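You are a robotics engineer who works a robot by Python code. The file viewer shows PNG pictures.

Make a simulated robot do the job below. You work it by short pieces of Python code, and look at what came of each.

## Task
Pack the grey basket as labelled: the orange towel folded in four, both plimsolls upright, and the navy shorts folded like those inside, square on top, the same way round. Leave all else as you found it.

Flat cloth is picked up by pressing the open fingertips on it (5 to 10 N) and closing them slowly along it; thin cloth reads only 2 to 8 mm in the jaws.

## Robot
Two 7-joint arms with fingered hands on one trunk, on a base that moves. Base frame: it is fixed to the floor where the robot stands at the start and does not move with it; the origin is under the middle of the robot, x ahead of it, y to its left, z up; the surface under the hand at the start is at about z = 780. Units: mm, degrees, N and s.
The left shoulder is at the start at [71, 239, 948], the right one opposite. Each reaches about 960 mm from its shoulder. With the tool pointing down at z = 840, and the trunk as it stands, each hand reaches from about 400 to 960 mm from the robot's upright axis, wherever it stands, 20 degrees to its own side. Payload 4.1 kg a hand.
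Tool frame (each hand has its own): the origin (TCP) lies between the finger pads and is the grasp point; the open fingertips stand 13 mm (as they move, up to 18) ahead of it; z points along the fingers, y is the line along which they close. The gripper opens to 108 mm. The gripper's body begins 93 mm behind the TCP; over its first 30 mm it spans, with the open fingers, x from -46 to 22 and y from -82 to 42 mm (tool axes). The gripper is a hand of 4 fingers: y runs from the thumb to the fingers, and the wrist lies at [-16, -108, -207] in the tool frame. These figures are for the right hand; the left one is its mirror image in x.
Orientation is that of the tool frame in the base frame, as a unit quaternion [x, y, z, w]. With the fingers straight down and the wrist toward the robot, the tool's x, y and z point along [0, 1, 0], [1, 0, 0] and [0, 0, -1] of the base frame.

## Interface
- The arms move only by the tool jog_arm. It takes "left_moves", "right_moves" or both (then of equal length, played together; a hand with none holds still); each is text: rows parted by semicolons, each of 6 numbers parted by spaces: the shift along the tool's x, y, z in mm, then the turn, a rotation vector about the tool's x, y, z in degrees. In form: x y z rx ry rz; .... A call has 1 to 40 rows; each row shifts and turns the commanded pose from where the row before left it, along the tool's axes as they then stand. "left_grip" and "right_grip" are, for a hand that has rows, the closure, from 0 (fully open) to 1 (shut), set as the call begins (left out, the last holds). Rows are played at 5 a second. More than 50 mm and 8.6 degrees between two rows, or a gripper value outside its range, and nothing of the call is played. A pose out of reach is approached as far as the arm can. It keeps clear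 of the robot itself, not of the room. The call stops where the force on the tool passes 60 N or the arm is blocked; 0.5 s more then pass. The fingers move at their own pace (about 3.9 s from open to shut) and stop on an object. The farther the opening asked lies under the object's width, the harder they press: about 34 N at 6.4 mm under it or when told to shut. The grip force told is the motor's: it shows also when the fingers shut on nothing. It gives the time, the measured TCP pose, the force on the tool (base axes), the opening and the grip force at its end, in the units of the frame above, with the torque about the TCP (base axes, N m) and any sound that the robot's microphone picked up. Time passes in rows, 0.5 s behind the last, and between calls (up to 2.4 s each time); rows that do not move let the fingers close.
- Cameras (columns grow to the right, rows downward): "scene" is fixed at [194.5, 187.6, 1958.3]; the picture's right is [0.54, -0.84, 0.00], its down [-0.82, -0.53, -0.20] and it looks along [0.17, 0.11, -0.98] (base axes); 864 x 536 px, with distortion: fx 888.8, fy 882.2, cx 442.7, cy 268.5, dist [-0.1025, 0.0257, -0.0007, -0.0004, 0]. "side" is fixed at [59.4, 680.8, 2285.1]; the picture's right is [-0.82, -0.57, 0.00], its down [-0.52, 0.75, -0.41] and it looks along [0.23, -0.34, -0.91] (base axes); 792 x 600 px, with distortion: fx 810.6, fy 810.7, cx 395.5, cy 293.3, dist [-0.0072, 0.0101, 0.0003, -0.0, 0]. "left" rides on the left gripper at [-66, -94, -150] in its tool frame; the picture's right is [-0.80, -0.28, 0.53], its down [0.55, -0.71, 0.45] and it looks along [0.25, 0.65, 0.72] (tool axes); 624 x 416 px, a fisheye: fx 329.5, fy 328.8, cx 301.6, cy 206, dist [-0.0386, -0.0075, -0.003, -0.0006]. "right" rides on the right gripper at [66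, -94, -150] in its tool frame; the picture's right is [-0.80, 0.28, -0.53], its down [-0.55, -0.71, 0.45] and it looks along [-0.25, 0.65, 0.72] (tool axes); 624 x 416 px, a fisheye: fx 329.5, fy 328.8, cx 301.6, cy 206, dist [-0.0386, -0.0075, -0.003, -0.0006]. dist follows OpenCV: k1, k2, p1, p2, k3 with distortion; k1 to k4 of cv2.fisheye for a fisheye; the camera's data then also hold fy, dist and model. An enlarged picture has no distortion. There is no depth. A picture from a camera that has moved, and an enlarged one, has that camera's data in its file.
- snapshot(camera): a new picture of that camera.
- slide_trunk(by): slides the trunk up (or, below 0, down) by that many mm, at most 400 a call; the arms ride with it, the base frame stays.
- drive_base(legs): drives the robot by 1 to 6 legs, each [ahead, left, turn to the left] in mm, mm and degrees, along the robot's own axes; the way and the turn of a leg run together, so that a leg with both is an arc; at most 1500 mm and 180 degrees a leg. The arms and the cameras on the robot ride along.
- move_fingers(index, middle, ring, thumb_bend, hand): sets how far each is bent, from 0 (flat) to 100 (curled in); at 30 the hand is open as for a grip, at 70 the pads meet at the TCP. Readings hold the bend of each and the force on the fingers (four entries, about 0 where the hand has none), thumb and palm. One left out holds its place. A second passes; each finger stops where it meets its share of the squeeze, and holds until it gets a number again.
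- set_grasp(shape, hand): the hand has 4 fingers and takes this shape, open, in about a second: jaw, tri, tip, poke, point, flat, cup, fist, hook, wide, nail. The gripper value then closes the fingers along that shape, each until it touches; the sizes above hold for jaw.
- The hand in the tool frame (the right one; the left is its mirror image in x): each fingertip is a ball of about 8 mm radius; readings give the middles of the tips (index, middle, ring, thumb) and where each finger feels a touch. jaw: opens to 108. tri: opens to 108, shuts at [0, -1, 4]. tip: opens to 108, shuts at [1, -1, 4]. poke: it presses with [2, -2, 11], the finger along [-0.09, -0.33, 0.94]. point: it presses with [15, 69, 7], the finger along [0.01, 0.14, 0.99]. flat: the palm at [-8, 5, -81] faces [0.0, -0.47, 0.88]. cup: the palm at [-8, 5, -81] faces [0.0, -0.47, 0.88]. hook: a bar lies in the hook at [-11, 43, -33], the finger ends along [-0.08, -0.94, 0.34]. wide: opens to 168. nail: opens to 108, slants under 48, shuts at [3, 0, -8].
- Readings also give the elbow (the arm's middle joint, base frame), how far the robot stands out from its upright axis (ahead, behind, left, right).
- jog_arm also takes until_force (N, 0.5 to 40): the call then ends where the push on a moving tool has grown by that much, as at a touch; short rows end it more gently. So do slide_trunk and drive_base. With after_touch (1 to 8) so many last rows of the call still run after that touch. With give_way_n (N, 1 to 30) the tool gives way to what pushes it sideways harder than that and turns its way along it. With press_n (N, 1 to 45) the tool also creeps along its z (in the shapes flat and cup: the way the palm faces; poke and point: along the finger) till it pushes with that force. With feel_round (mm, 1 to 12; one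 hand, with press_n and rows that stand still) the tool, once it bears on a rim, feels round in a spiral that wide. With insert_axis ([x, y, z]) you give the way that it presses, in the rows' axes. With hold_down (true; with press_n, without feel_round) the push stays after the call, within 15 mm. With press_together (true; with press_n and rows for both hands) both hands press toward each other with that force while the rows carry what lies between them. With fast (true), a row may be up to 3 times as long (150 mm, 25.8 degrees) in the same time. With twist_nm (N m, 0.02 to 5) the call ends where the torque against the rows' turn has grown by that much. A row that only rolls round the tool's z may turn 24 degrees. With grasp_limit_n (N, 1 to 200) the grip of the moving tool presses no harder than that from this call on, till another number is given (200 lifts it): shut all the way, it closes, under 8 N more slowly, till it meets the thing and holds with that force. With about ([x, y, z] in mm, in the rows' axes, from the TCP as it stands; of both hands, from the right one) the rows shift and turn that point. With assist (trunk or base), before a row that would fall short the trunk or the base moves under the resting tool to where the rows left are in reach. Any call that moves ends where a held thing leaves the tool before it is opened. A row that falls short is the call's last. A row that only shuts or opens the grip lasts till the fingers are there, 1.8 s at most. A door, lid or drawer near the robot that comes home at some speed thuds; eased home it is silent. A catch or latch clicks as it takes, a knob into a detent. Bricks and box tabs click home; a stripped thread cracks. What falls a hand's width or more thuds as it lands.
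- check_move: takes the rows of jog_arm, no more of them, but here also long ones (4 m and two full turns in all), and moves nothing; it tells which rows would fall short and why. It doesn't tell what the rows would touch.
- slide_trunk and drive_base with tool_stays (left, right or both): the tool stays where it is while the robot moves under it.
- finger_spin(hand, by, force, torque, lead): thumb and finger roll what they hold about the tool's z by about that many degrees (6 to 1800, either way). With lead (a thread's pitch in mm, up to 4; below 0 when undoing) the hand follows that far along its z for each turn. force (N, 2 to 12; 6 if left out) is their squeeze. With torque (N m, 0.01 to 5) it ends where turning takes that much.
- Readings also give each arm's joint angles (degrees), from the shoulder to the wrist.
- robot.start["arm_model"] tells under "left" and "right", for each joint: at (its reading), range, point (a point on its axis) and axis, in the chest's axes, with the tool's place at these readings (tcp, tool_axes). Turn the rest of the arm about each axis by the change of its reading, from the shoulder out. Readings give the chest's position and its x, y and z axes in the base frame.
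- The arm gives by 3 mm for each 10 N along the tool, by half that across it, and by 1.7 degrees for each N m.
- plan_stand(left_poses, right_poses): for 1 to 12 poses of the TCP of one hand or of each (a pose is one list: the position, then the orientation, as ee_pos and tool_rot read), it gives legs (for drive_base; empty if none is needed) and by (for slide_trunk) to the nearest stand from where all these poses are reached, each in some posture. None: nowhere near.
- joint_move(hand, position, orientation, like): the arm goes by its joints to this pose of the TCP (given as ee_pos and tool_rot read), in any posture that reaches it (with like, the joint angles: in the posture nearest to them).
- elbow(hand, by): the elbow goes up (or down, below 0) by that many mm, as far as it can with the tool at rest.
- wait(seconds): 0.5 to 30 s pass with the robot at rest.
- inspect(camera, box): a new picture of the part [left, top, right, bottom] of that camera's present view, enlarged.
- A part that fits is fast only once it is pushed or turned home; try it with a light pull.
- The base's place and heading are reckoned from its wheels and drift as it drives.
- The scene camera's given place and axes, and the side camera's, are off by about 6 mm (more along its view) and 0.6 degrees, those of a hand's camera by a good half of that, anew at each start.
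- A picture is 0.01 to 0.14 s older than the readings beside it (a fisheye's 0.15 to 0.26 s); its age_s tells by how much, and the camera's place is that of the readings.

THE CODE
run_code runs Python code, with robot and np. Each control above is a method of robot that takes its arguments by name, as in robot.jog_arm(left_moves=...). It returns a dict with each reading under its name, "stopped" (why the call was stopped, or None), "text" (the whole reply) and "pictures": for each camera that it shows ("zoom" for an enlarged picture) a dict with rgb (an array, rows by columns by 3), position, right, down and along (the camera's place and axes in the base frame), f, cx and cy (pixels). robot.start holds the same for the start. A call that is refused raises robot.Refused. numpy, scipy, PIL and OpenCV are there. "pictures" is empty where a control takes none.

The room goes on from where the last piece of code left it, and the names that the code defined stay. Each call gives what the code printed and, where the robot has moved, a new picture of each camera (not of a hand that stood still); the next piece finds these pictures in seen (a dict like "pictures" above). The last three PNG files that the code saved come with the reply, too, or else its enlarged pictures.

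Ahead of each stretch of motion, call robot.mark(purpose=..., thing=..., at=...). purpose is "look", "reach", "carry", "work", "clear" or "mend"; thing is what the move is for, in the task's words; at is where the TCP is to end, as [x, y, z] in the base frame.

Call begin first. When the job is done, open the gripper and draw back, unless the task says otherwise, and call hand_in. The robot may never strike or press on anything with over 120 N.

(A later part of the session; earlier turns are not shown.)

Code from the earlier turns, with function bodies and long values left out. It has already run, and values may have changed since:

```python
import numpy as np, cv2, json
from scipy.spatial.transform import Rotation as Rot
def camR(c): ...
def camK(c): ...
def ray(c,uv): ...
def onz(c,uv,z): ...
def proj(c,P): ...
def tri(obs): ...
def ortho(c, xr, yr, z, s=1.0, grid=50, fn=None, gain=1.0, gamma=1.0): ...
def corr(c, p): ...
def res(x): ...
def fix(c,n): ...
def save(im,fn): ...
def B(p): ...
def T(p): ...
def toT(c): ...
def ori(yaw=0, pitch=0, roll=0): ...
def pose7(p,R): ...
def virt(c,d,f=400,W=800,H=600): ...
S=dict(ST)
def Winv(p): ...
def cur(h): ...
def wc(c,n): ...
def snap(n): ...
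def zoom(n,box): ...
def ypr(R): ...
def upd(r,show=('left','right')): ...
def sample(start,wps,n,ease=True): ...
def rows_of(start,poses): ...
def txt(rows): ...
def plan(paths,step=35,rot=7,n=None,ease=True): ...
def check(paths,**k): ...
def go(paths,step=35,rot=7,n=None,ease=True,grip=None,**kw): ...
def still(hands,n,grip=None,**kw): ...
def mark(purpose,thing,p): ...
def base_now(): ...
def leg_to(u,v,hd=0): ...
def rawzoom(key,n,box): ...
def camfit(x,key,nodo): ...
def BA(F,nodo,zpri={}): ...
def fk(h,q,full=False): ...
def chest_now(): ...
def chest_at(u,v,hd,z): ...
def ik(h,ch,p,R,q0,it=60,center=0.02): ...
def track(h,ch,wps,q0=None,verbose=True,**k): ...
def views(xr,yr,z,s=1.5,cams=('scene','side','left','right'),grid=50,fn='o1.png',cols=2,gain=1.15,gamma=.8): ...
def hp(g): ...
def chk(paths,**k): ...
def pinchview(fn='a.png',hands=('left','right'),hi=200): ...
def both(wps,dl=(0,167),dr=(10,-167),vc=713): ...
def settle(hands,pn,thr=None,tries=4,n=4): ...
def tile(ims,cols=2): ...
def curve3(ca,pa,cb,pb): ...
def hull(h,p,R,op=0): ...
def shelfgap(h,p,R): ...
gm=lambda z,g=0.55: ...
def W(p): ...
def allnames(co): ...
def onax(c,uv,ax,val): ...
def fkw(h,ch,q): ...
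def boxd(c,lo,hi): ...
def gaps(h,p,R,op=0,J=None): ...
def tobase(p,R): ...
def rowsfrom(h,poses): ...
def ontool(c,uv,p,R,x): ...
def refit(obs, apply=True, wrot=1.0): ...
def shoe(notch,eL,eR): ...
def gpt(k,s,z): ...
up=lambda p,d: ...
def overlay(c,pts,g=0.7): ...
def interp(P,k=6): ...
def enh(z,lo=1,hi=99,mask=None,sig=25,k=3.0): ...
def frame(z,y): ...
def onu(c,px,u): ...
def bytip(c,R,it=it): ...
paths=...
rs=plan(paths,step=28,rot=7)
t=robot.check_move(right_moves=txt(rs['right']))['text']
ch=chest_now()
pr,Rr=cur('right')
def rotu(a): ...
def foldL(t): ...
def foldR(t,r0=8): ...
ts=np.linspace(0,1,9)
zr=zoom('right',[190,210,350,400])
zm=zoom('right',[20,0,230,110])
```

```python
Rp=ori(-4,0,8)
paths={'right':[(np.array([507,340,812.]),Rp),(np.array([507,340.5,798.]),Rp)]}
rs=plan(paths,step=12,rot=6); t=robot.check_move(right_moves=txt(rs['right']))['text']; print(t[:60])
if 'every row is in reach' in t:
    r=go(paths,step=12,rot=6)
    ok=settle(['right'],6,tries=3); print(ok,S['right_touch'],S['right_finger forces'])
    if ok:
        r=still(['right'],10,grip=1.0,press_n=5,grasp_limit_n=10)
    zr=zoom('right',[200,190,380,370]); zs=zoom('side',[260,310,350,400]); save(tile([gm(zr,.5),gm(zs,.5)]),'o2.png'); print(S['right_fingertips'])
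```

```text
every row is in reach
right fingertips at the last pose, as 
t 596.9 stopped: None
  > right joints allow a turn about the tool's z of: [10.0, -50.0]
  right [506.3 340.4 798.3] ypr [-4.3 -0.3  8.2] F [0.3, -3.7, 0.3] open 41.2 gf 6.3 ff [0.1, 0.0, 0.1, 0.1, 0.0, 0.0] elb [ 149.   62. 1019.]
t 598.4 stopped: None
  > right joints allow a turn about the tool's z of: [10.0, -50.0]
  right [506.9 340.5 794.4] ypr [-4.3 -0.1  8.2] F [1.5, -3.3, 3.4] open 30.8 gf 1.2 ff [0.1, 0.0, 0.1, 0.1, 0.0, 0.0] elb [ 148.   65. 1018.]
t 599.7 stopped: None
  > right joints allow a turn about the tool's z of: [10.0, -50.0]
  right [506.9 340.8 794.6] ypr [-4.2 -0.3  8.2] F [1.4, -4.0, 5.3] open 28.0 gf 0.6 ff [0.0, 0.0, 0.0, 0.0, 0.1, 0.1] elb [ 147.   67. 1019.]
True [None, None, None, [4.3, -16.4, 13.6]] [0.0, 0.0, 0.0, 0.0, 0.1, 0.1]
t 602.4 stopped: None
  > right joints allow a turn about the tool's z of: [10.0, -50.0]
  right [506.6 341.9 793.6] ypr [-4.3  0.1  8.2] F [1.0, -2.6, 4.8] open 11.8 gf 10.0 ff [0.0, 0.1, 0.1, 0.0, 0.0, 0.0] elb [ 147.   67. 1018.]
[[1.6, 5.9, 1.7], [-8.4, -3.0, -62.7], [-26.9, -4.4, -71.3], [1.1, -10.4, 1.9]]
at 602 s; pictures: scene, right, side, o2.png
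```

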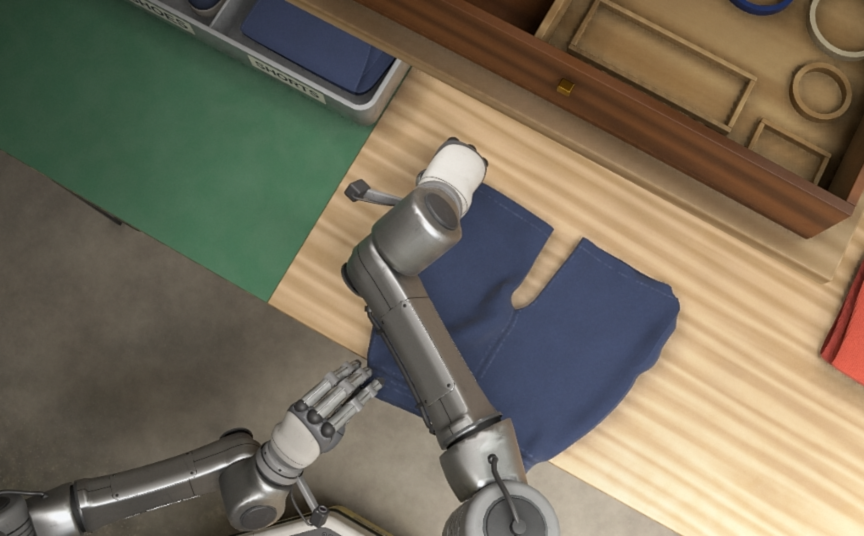

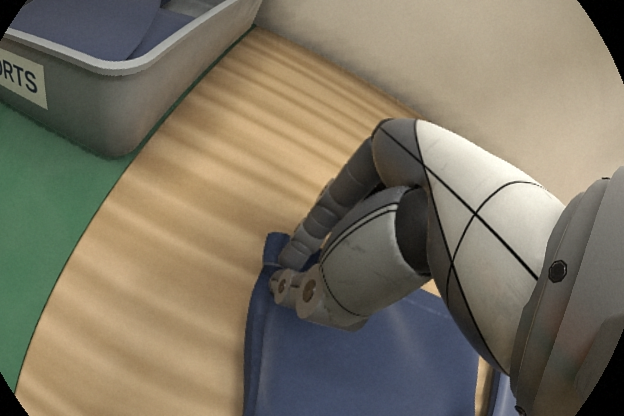

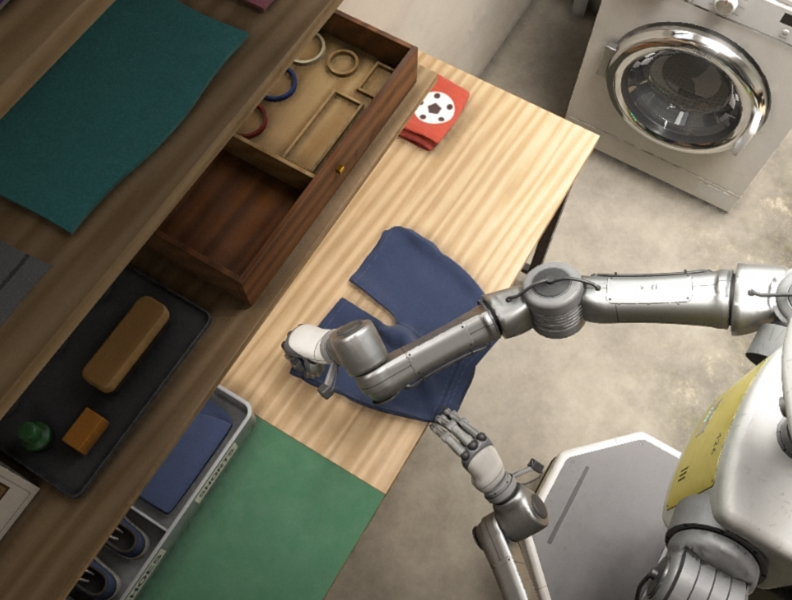

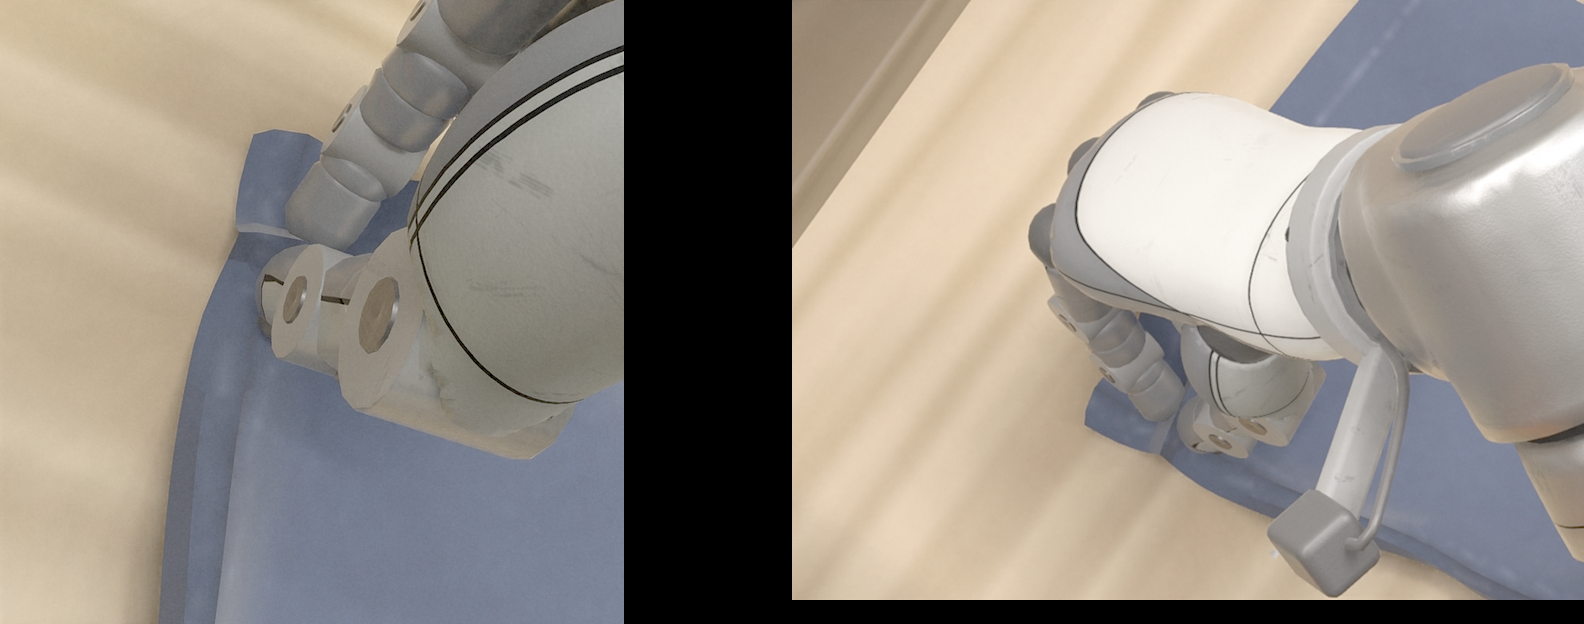

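```python
pr,Rr=cur('right'); pl,Rl=cur('left')
mark('work','navy shorts',(502,-20,812))
paths={'right':[(up(pr,12),Rr),(np.array([505,342,836.]),ori(-4,1,10))],'left':[foldL(0.03),foldL(0.08)]}
r=go(paths,step=10,rot=6)
zr=zoom('right',[180,190,400,410]); zs=zoom('side',[260,300,370,410]); save(tile([gm(zr,.5),gm(zs,.5)]),'o2.png'); print(S['right_fingertips'],S['right_bend'])
```

```text
t 604.9 stopped: None
  > left joints allow a turn about the tool's z of: [270.0, -100.0]
  > right joints allow a turn about the tool's z of: [20.0, -60.0]
  right [504.9 341.7 833.2] ypr [-4.   0.9  9.9] F [0.3, -4.3, -1.4] open 7.6 gf 10.3 ff [0.1, 0.0, 0.1, 0.0, 0.1, 0.0] elb [ 161.   40. 1034.]
  left [228.6 280.4 825.3] ypr [-48.9  73.4  36.6] F [2.2, 2.9, 2.5] open 0.0 gf 14.1 ff [0.0, 0.0, 0.0, 0.0, 0.1, 0.1] elb [-205.  609.  801.]
[[2.4, 6.2, 3.5], [-8.4, -3.0, -62.7], [-26.9, -4.4, -71.3], [1.3, -9.0, 2.2]] [71.0, 100.0, 100.0, 68.0]
at 606 s; pictures: scene, right, left, side, o2.png
```

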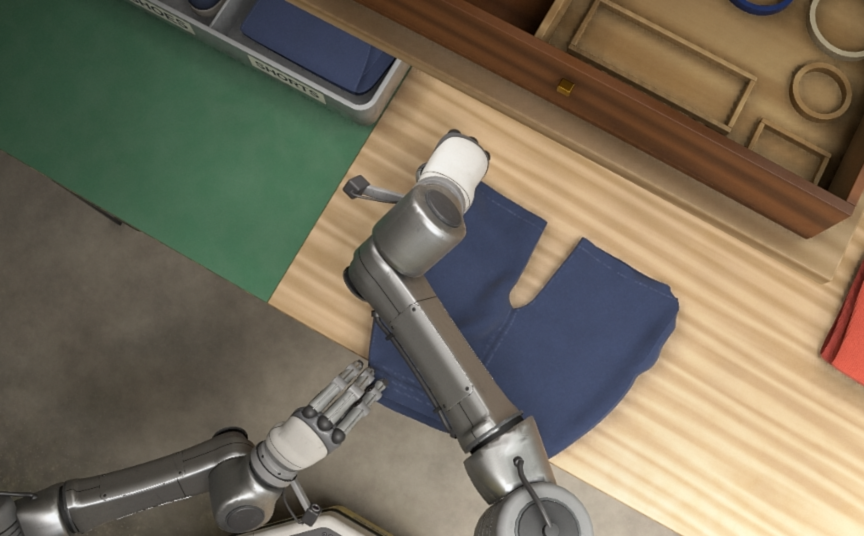

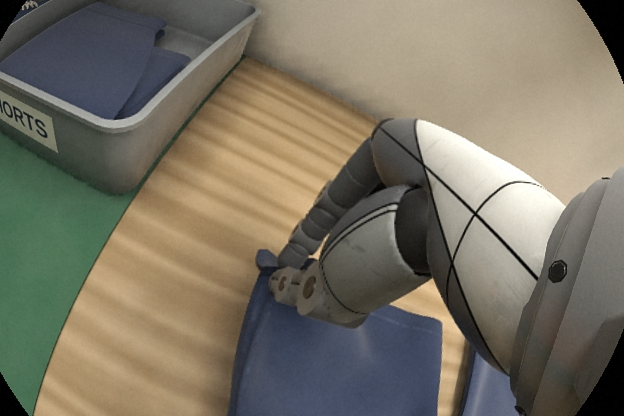

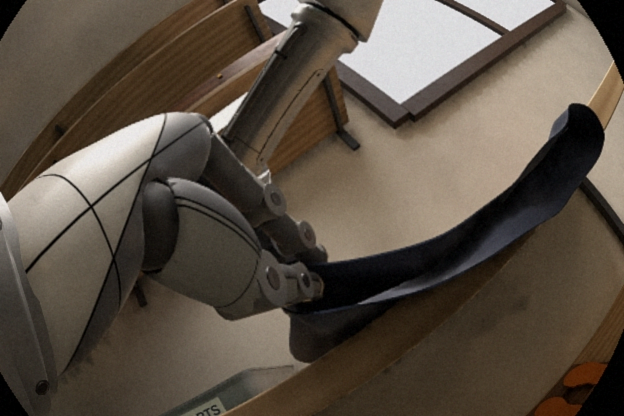

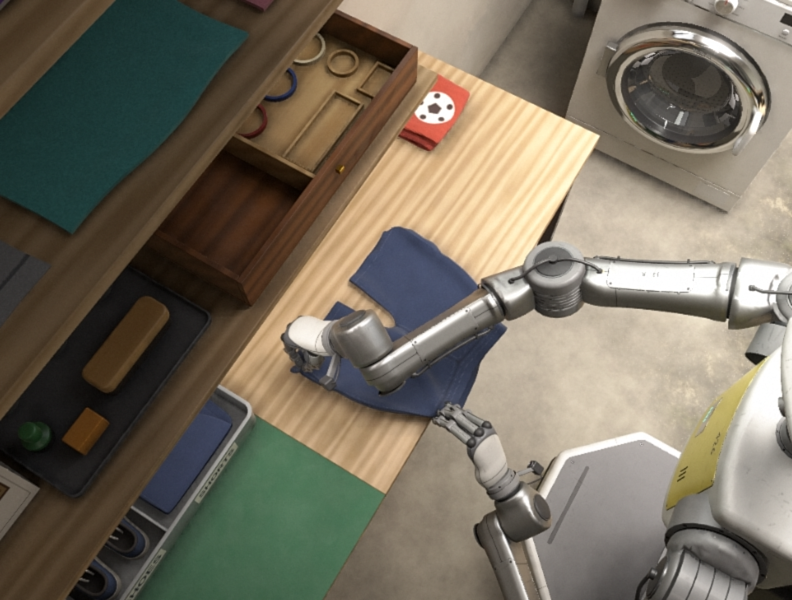

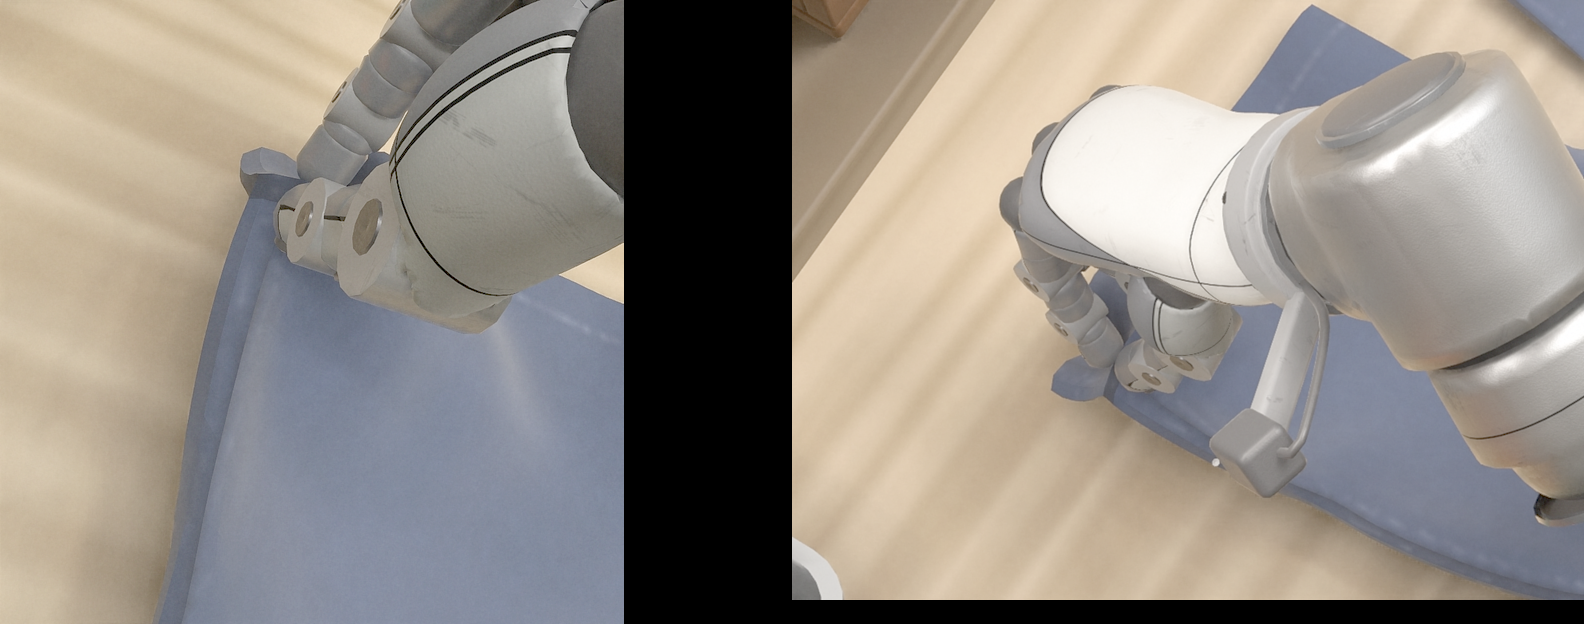

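```python
def foldR(t,r0=8):
    a=np.pi*t; p=np.array([504-4*t,164+180*np.cos(a),800+15*t+160*np.sin(a)])
    return p,ori(-4+4*t,1+8*t,r0+(62-r0)*t)
tsR=np.linspace(0.16,0.93,9); tsL=np.linspace(0.17,0.93,9)
paths={'right':[foldR(t) for t in tsR],'left':[foldL(t) for t in tsL]}
rs=plan(paths,step=24,rot=7); t=robot.check_move(**{h+'_moves':txt(x) for h,x in rs.items()})['text']; print(len(rs['left']),t[:60])
if 'every row is in reach' in t:
    r=go(paths,step=24,rot=7)
    c=views((170,650),(-130,300),790,s=1.8,cams=('scene','side'),fn='o1.png',gamma=.55)
```

```text
25 every row is in reach
left fingertips at the last pose, as n
t 615.3 stopped: None
  > left joints allow a turn about the tool's z of: [100.0, -160.0]
  > right joints allow a turn about the tool's z of: [0.0, 0.0]
  right [500.7 -12.  847.7] ypr [-0.3  8.4 58.5] F [1.2, -2.7, -3.6] open 1.4 gf 9.4 ff [0.1, 0.1, 0.0, 0.0, 0.0, 0.0] elb [  48. -298.  956.]
  left [228.1  65.7 829.3] ypr [-114.9  -49.7   56.9] F [3.6, 2.5, 2.0] open 0.0 gf 13.7 ff [0.0, 0.0, 0.0, 0.0, 0.0, 0.1] elb [139. 441. 951.]
at 615 s; pictures: scene, right, left, side, o1.png
```

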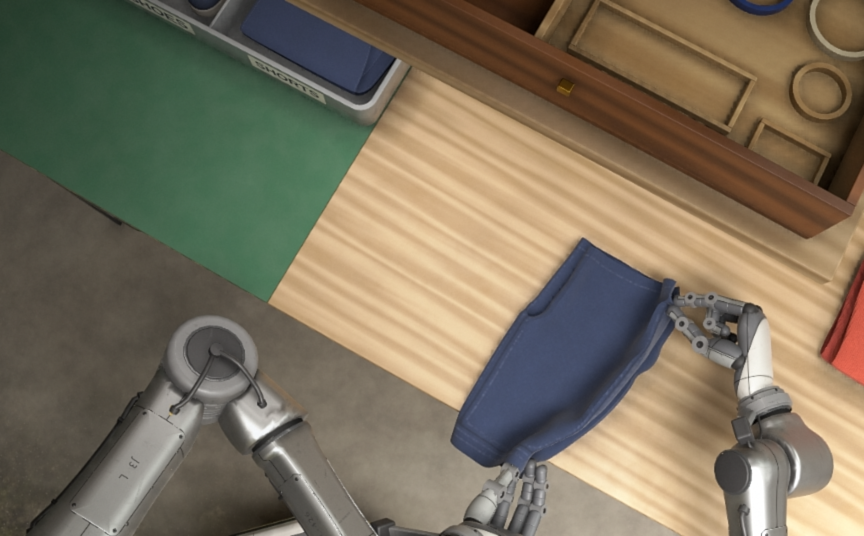

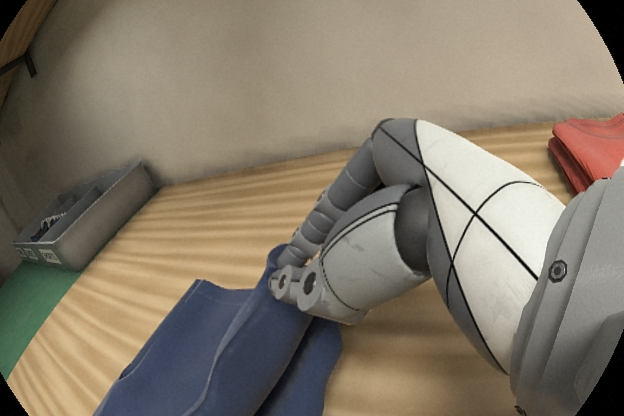

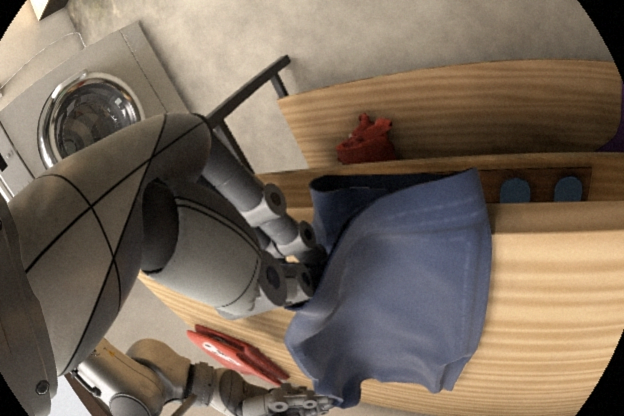

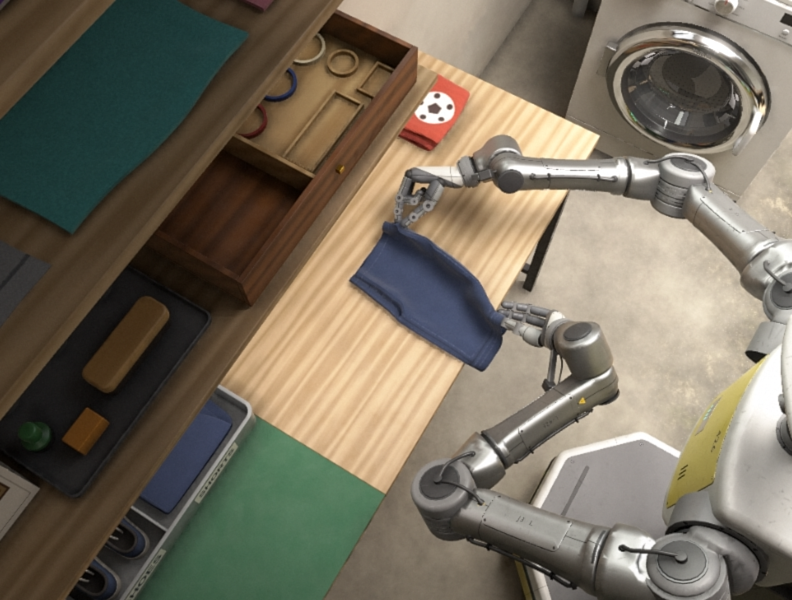

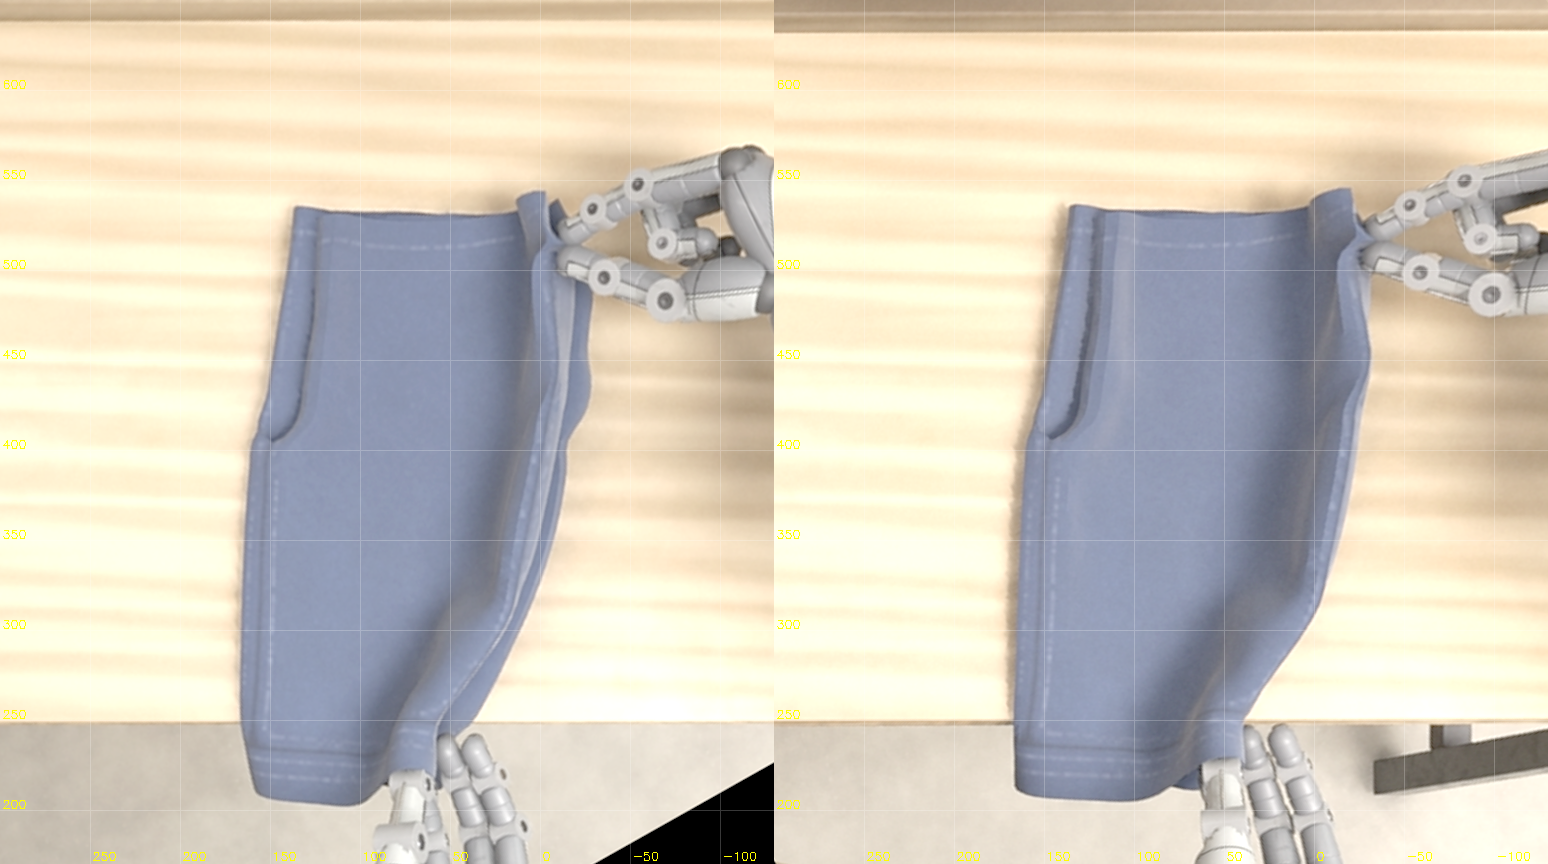

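```python
paths={'right':[(np.array([500,-24,830.]),ori(0,8,60)),(np.array([500,-32,816.]),ori(0,8,62))],
       'left':[(np.array([227,58,816.]),foldL(0.97)[1]),(np.array([227,52,806.]),foldL(1.0)[1])]}
print([gaps('right',p,R) for p,R in paths['right']][-1],[ (c.round(),r) for c,r in hull('left',*paths['left'][-1])][:5])
rs=plan(paths,step=9,rot=4); t=robot.check_move(**{h+'_moves':txt(x) for h,x in rs.items()})['text']; print(len(rs['left']),t[:160])
if 'every row is in reach' in t:
    r=go(paths,step=9,rot=4)
    c=views((170,600),(-130,230),790,s=2,cams=('scene','side'),fn='o1.png',gamma=.55)
    zl=zoom('left',[250,150,510,410]); zr=zoom('right',[150,200,380,416]); save(tile([gm(zl,.5),gm(zr,.5)]),'o2.png')
```

```text
{'table': 3, 'basket': 476, 'shelf': 368, 'wall': 239} [(array([227.,  57., 794.]), 9), (array([229.,  23., 810.]), 9), (array([233.,  56., 812.]), 10), (array([170.,  50., 785.]), 12), (array([179.,  -0., 807.]), 12)]
6 every row is in reach
left fingertips at the last pose, as now bent (base frame): [[217.0, 40.0, 797.0], [221.0, 22.0, 808.0], [220.0, 7.0, 816.0], [223.0, 37.0
t 617.2 stopped: None
  > left joints allow a turn about the tool's z of: [90.0, -160.0]
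  > right joints allow a turn about the tool's z of: [120.0, -40.0]
  right [500.2 -32.3 816.3] ypr [-0.   8.1 61.9] F [2.1, -2.2, -2.5] open 1.4 gf 10.1 ff [0.1, 0.0, 0.1, 0.0, 0.0, 0.0] elb [  42. -284.  932.]
  left [226.8  51.7 806.2] ypr [-129.1  -57.3   46.1] F [0.7, 0.9, 2.7] open 0.0 gf 14.1 ff [0.0, 0.0, 0.0, 0.0, 0.0, 0.0] elb [148. 415. 964.]
at 617 s; pictures: scene, right, left, side, o1.png, o2.png
```

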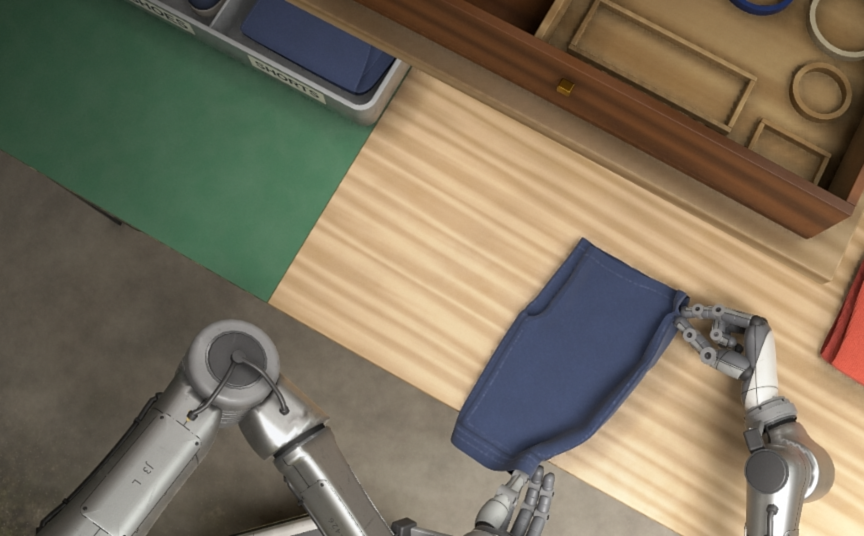

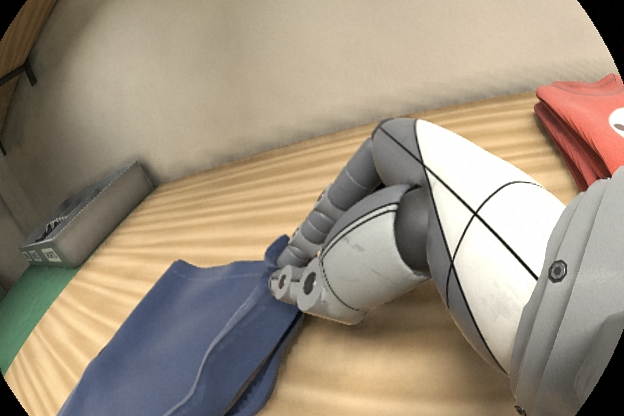

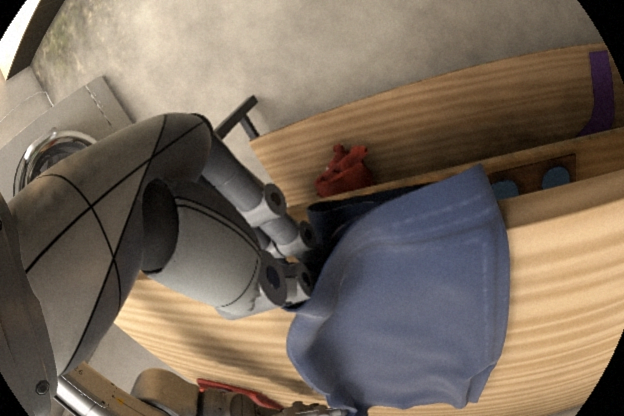

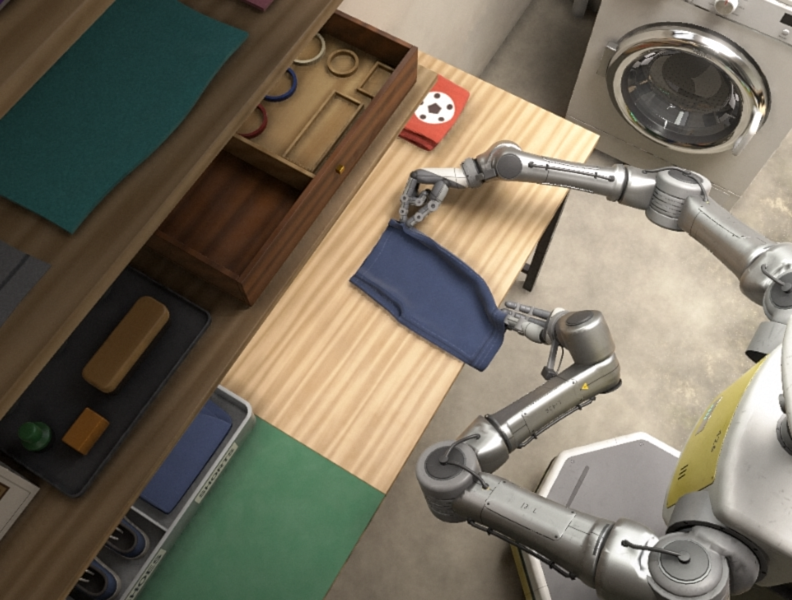

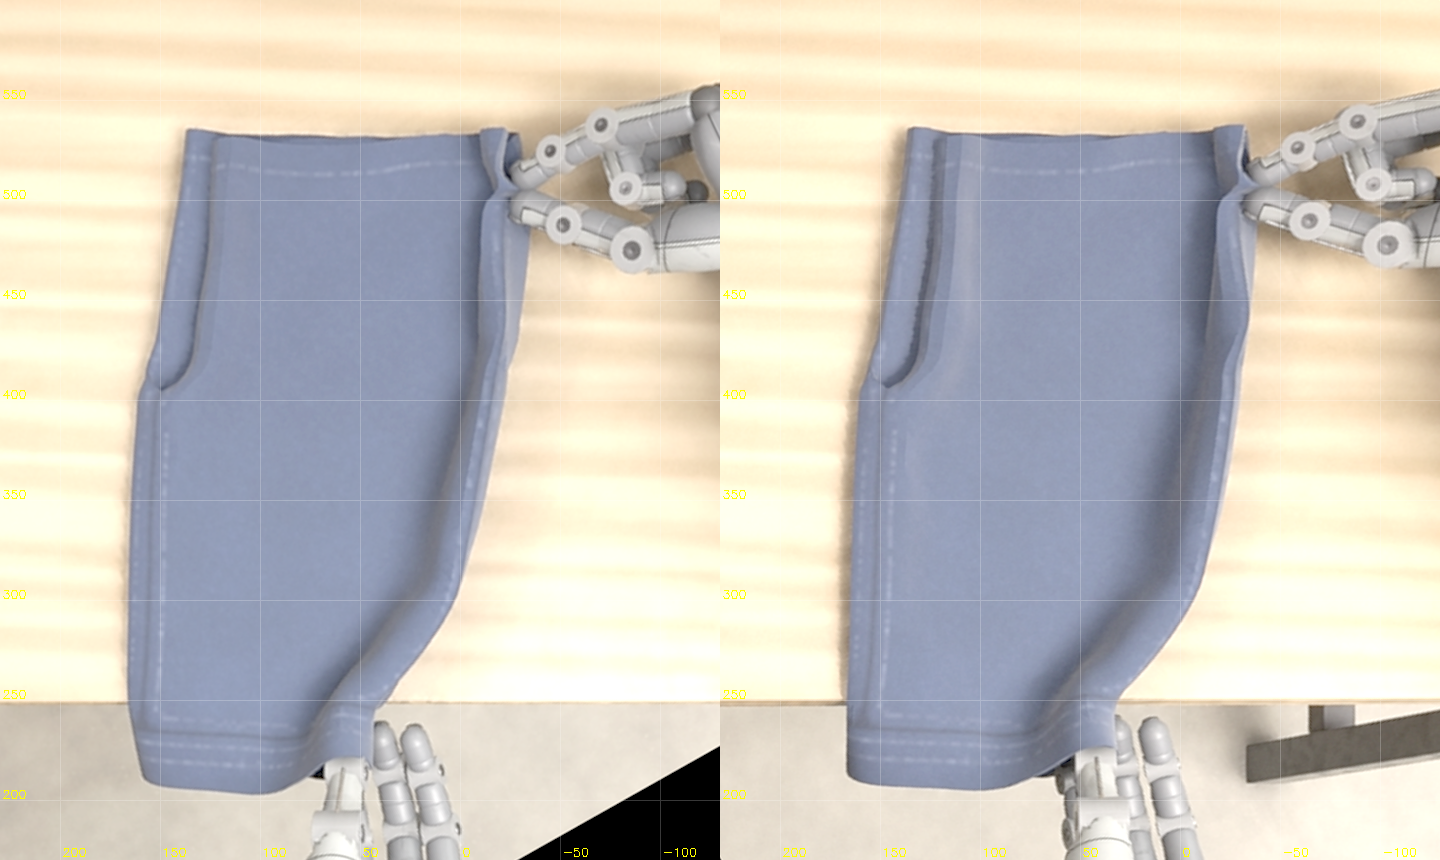

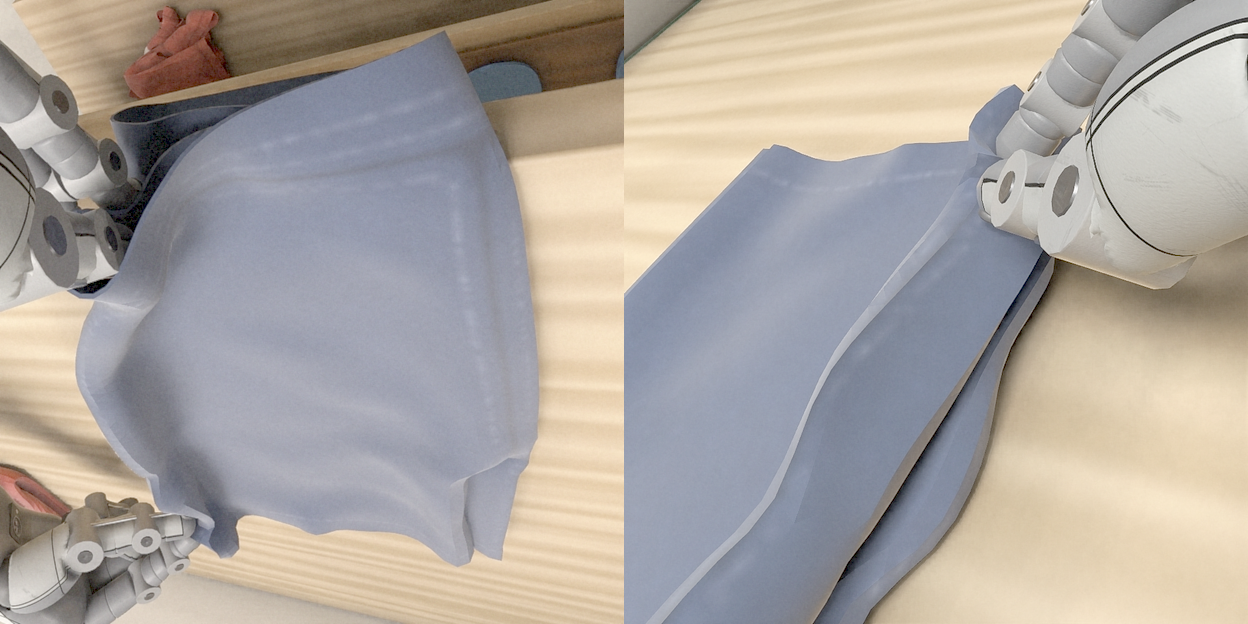

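```python
pr,Rr=cur('right'); pl,Rl=cur('left')
mark('clear','navy shorts',(470,-95,860))
r=go({'right':[(pr+np.array([0,-8,-2.]),Rr)],'left':[(pl+np.array([0,-3,0.]),Rl)]},n=3,grip={'right':0.8,'left':0.86})
paths={'right':[(np.array([499,-72,822.]),Rr),(np.array([470,-100,860.]),ori(0,16,52))],
       'left':[(pl+np.array([-30,-3,6.]),Rl),(np.array([178,62,818.]),foldL(0.9)[1])]}
rs=plan(paths,step=15,rot=6); t=robot.check_move(**{h+'_moves':txt(x) for h,x in rs.items()})['text']; print(len(rs['left']),t[:60])
if 'every row is in reach' in t:
    r=go(paths,step=15,rot=6)
    c=views((170,600),(-130,230),790,s=2,cams=('scene','side'),fn='o1.png',gamma=.55)
    zl=zoom('left',[260,180,500,410]); zr=zoom('right',[30,220,300,416]); save(tile([gm(zl,.5),gm(zr,.5)]),'o2.png')
```

```text
t 618.4 stopped: None
  > left joints allow a turn about the tool's z of: [90.0, -160.0]
  > right joints allow a turn about the tool's z of: [120.0, -40.0]
  right [500.2 -40.2 814.4] ypr [-0.1  8.1 61.8] F [0.6, -1.5, -2.7] open 24.1 gf 4.7 ff [0.0, 0.0, 0.1, 0.1, 0.0, 0.0] elb [  41. -284.  931.]
  left [226.9  49.7 806.3] ypr [-129.   -57.3   46. ] F [1.4, 1.0, 2.2] open 17.9 gf 0.1 ff [0.0, 0.0, 0.1, 0.0, 0.0, 0.0] elb [148. 413. 964.]
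7 every row is in reach
left fingertips at the last pose, as n
t 619.2 stopped: stopped in row 3 (right hand): the held thing left the tool; the commanded pose is now the measured one
  > left joints allow a turn about the tool's z of: [90.0, -170.0]
  > right joints allow a turn about the tool's z of: [110.0, -40.0]
  > stopped in row 3 (right hand): the held thing left the tool; the commanded pose is now the measured one
  right [499.  -64.9 819.1] ypr [-0.1  8.1 61.8] F [2.0, -2.9, -3.5] open 18.5 gf 0.2 ff [0.0, 0.1, 0.0, 0.0, 0.0, 0.1] elb [  38. -292.  937.]
  left [198.6  48.2 811.3] ypr [-128.5  -57.    46.9] F [1.4, 2.0, 2.5] open 17.9 gf 0.1 ff [0.0, 0.0, 0.0, 0.1, 0.1, 0.1] elb [144. 406. 958.]
at 619 s; pictures: scene, right, left, side, o1.png, o2.png
```

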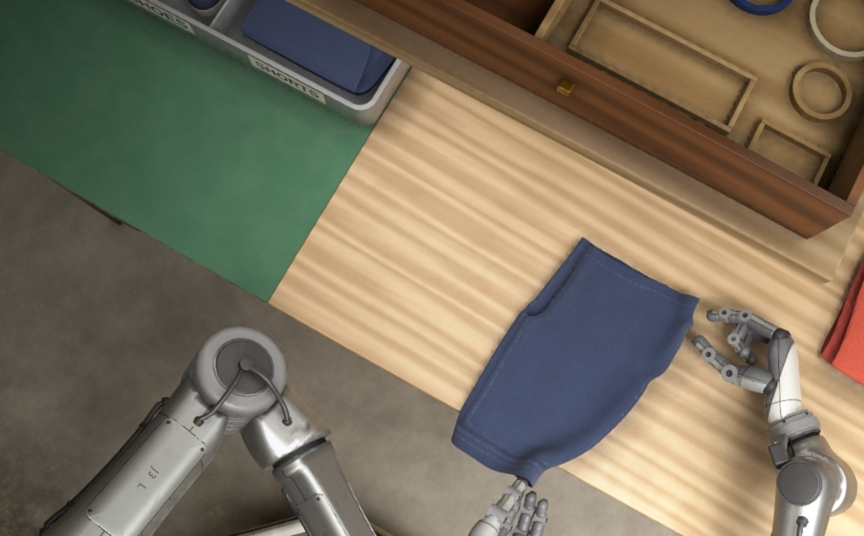

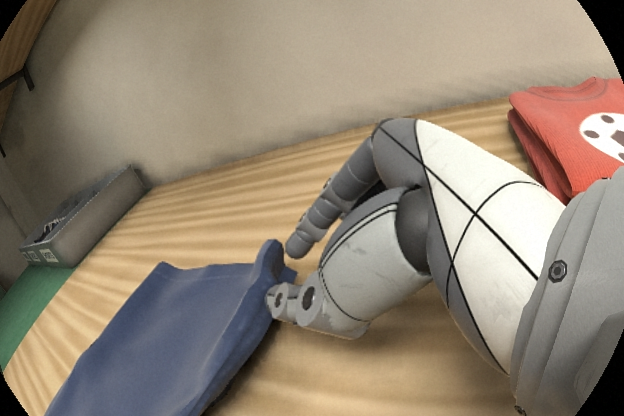

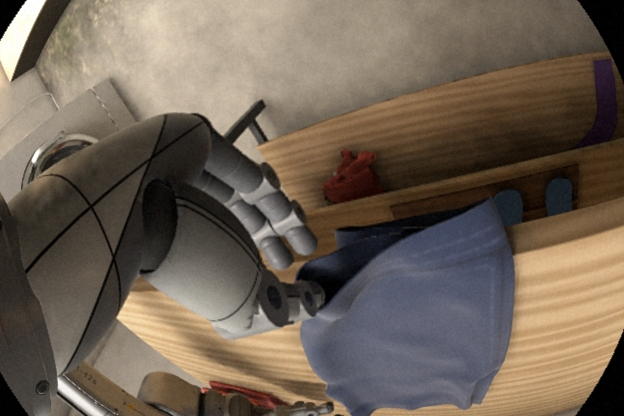

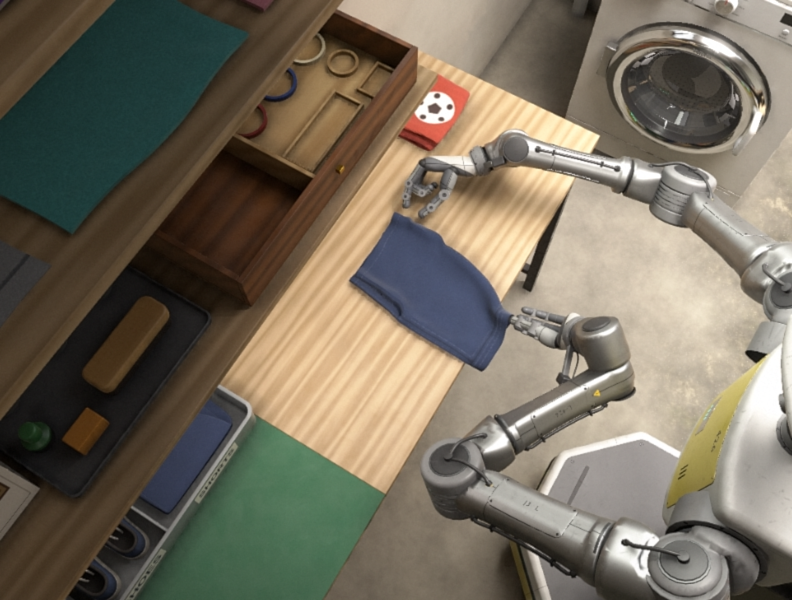

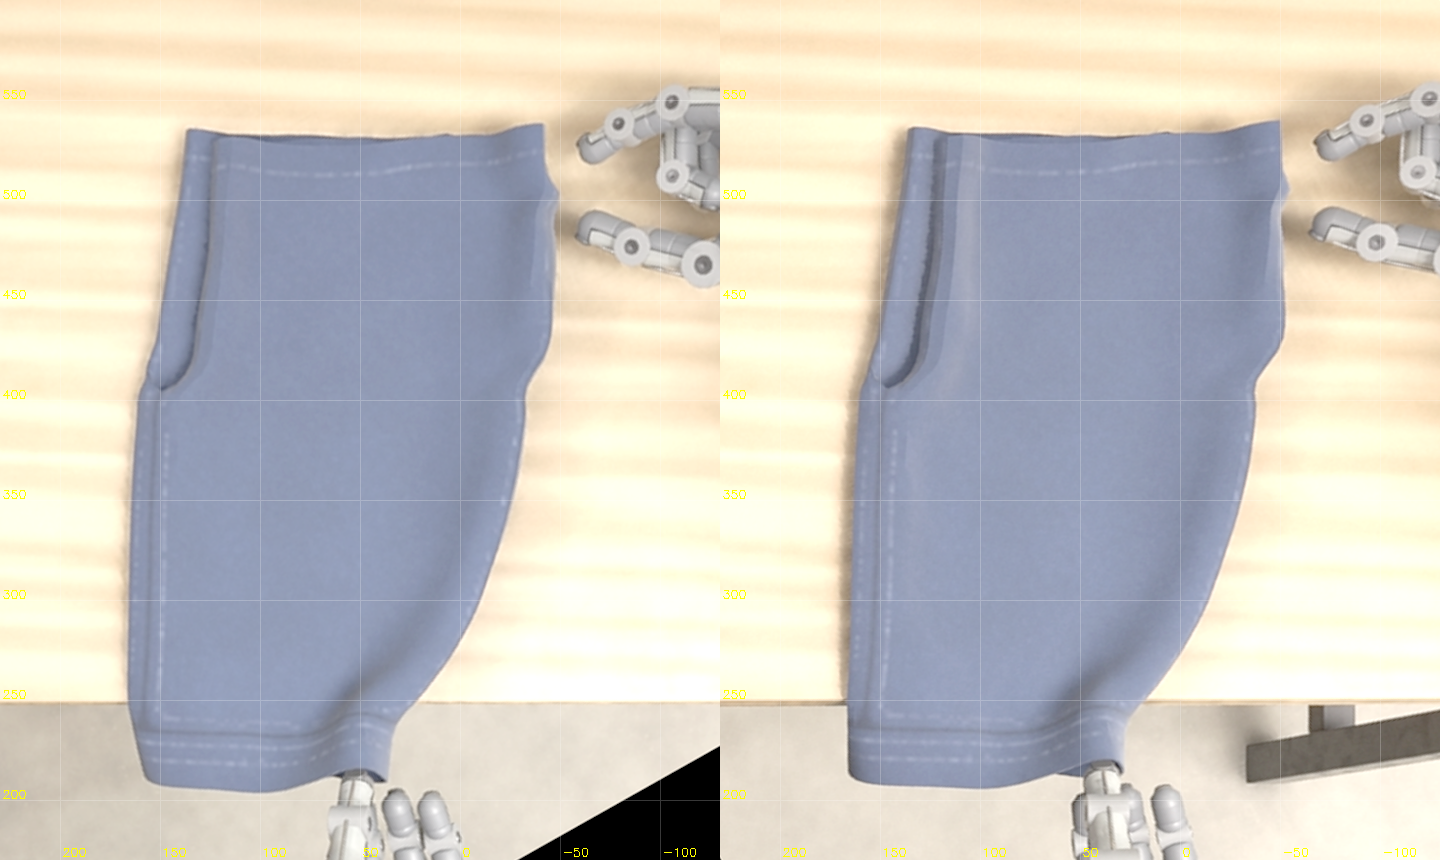

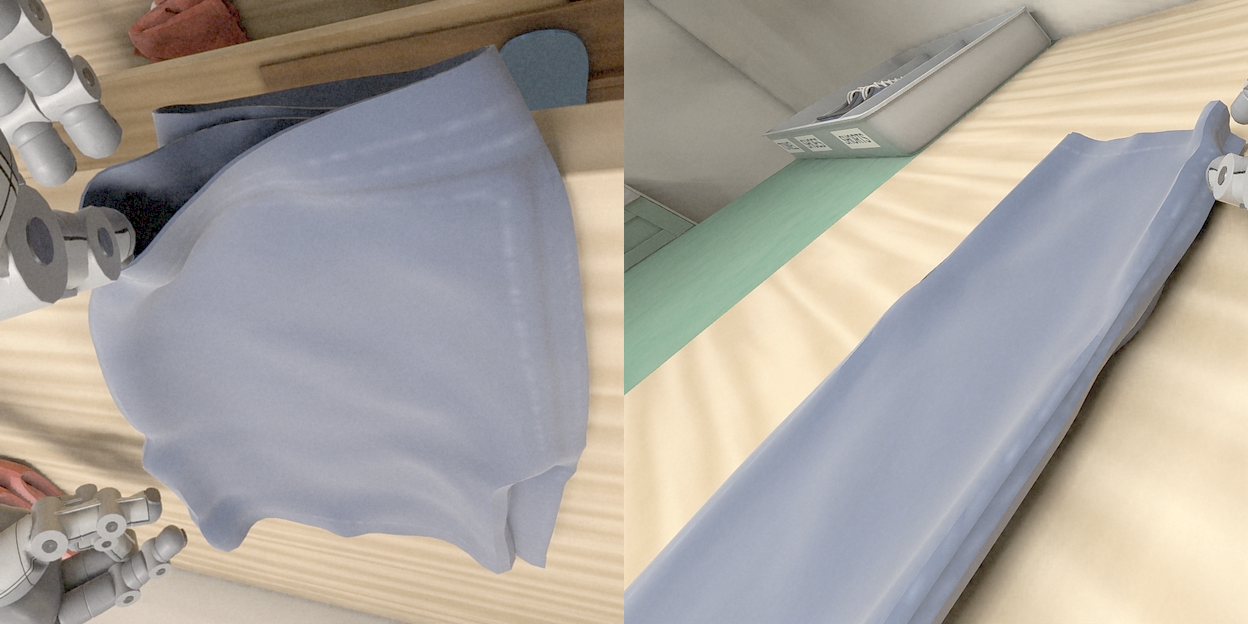

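```python
pr,Rr=cur('right'); pl,Rl=cur('left')
paths={'right':[(np.array([485,-90,845.]),ori(0,14,56)),(np.array([420,-95,885.]),ori(0,30,48))],
       'left':[(np.array([178,55,815.]),foldL(0.92)[1]),(np.array([165,85,815.]),foldL(0.68)[1])]}
rs=plan(paths,step=20,rot=8); t=robot.check_move(**{h+'_moves':txt(x) for h,x in rs.items()})['text']; print(len(rs['left']),t[:60])
mark('reach','navy shorts',(232,140,775))
if 'every row is in reach' in t:
    r=go(paths,step=20,rot=8,grip={'right':0.4,'left':0.32})
    r=upd(robot.set_grasp(shape='jaw',hand='right'),('right',))
    paths={'right':[(np.array([300,-70,880.]),ori(0,52,38)),(np.array([190,-25,835.]),ori(0,76,29)),(np.array([170,42,772.]),ori(0,94,24))],
           'left':[(np.array([162,125,805.]),foldL(0.42)[1]),(np.array([165,155,785.]),foldL(0.18)[1]),(np.array([170,166,772.]),ori(0,94,-24))]}
    chk(paths,step=26,rot=8)
```

```text
8 every row is in reach
left fingertips at the last pose, as n
t 621.5 stopped: None
  > left joints allow a turn about the tool's z of: [130.0, -140.0]
  > right joints allow a turn about the tool's z of: [150.0, 0.0]
  right [420.1 -95.3 884.9] ypr [ 0.3 29.9 47.7] F [1.5, -3.0, -1.9] open 67.2 gf 0.1 ff [0.0, 0.0, 0.0, 0.0, 0.0, 0.0] elb [ -64. -372.  948.]
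  left [165.2  85.4 815. ] ypr [-91.1 -15.8  70.6] F [2.0, 1.2, 3.8] open 72.5 gf 0.1 ff [0.0, 0.0, 0.0, 0.1, 0.0, 0.0] elb [ 48. 490. 853.]
t 622.4 stopped: None
  right [420.1 -95.  885. ] ypr [ 0.3 29.9 47.9] F [1.7, -2.9, -2.1] open 104.2 gf 0.1 ff [0.1, 0.0, 0.1, 0.0, 0.1, 0.0] elb [ -63. -372.  949.]
19 rows: ['every row is in reach']
at 622 s; pictures: scene, right, left, side
```

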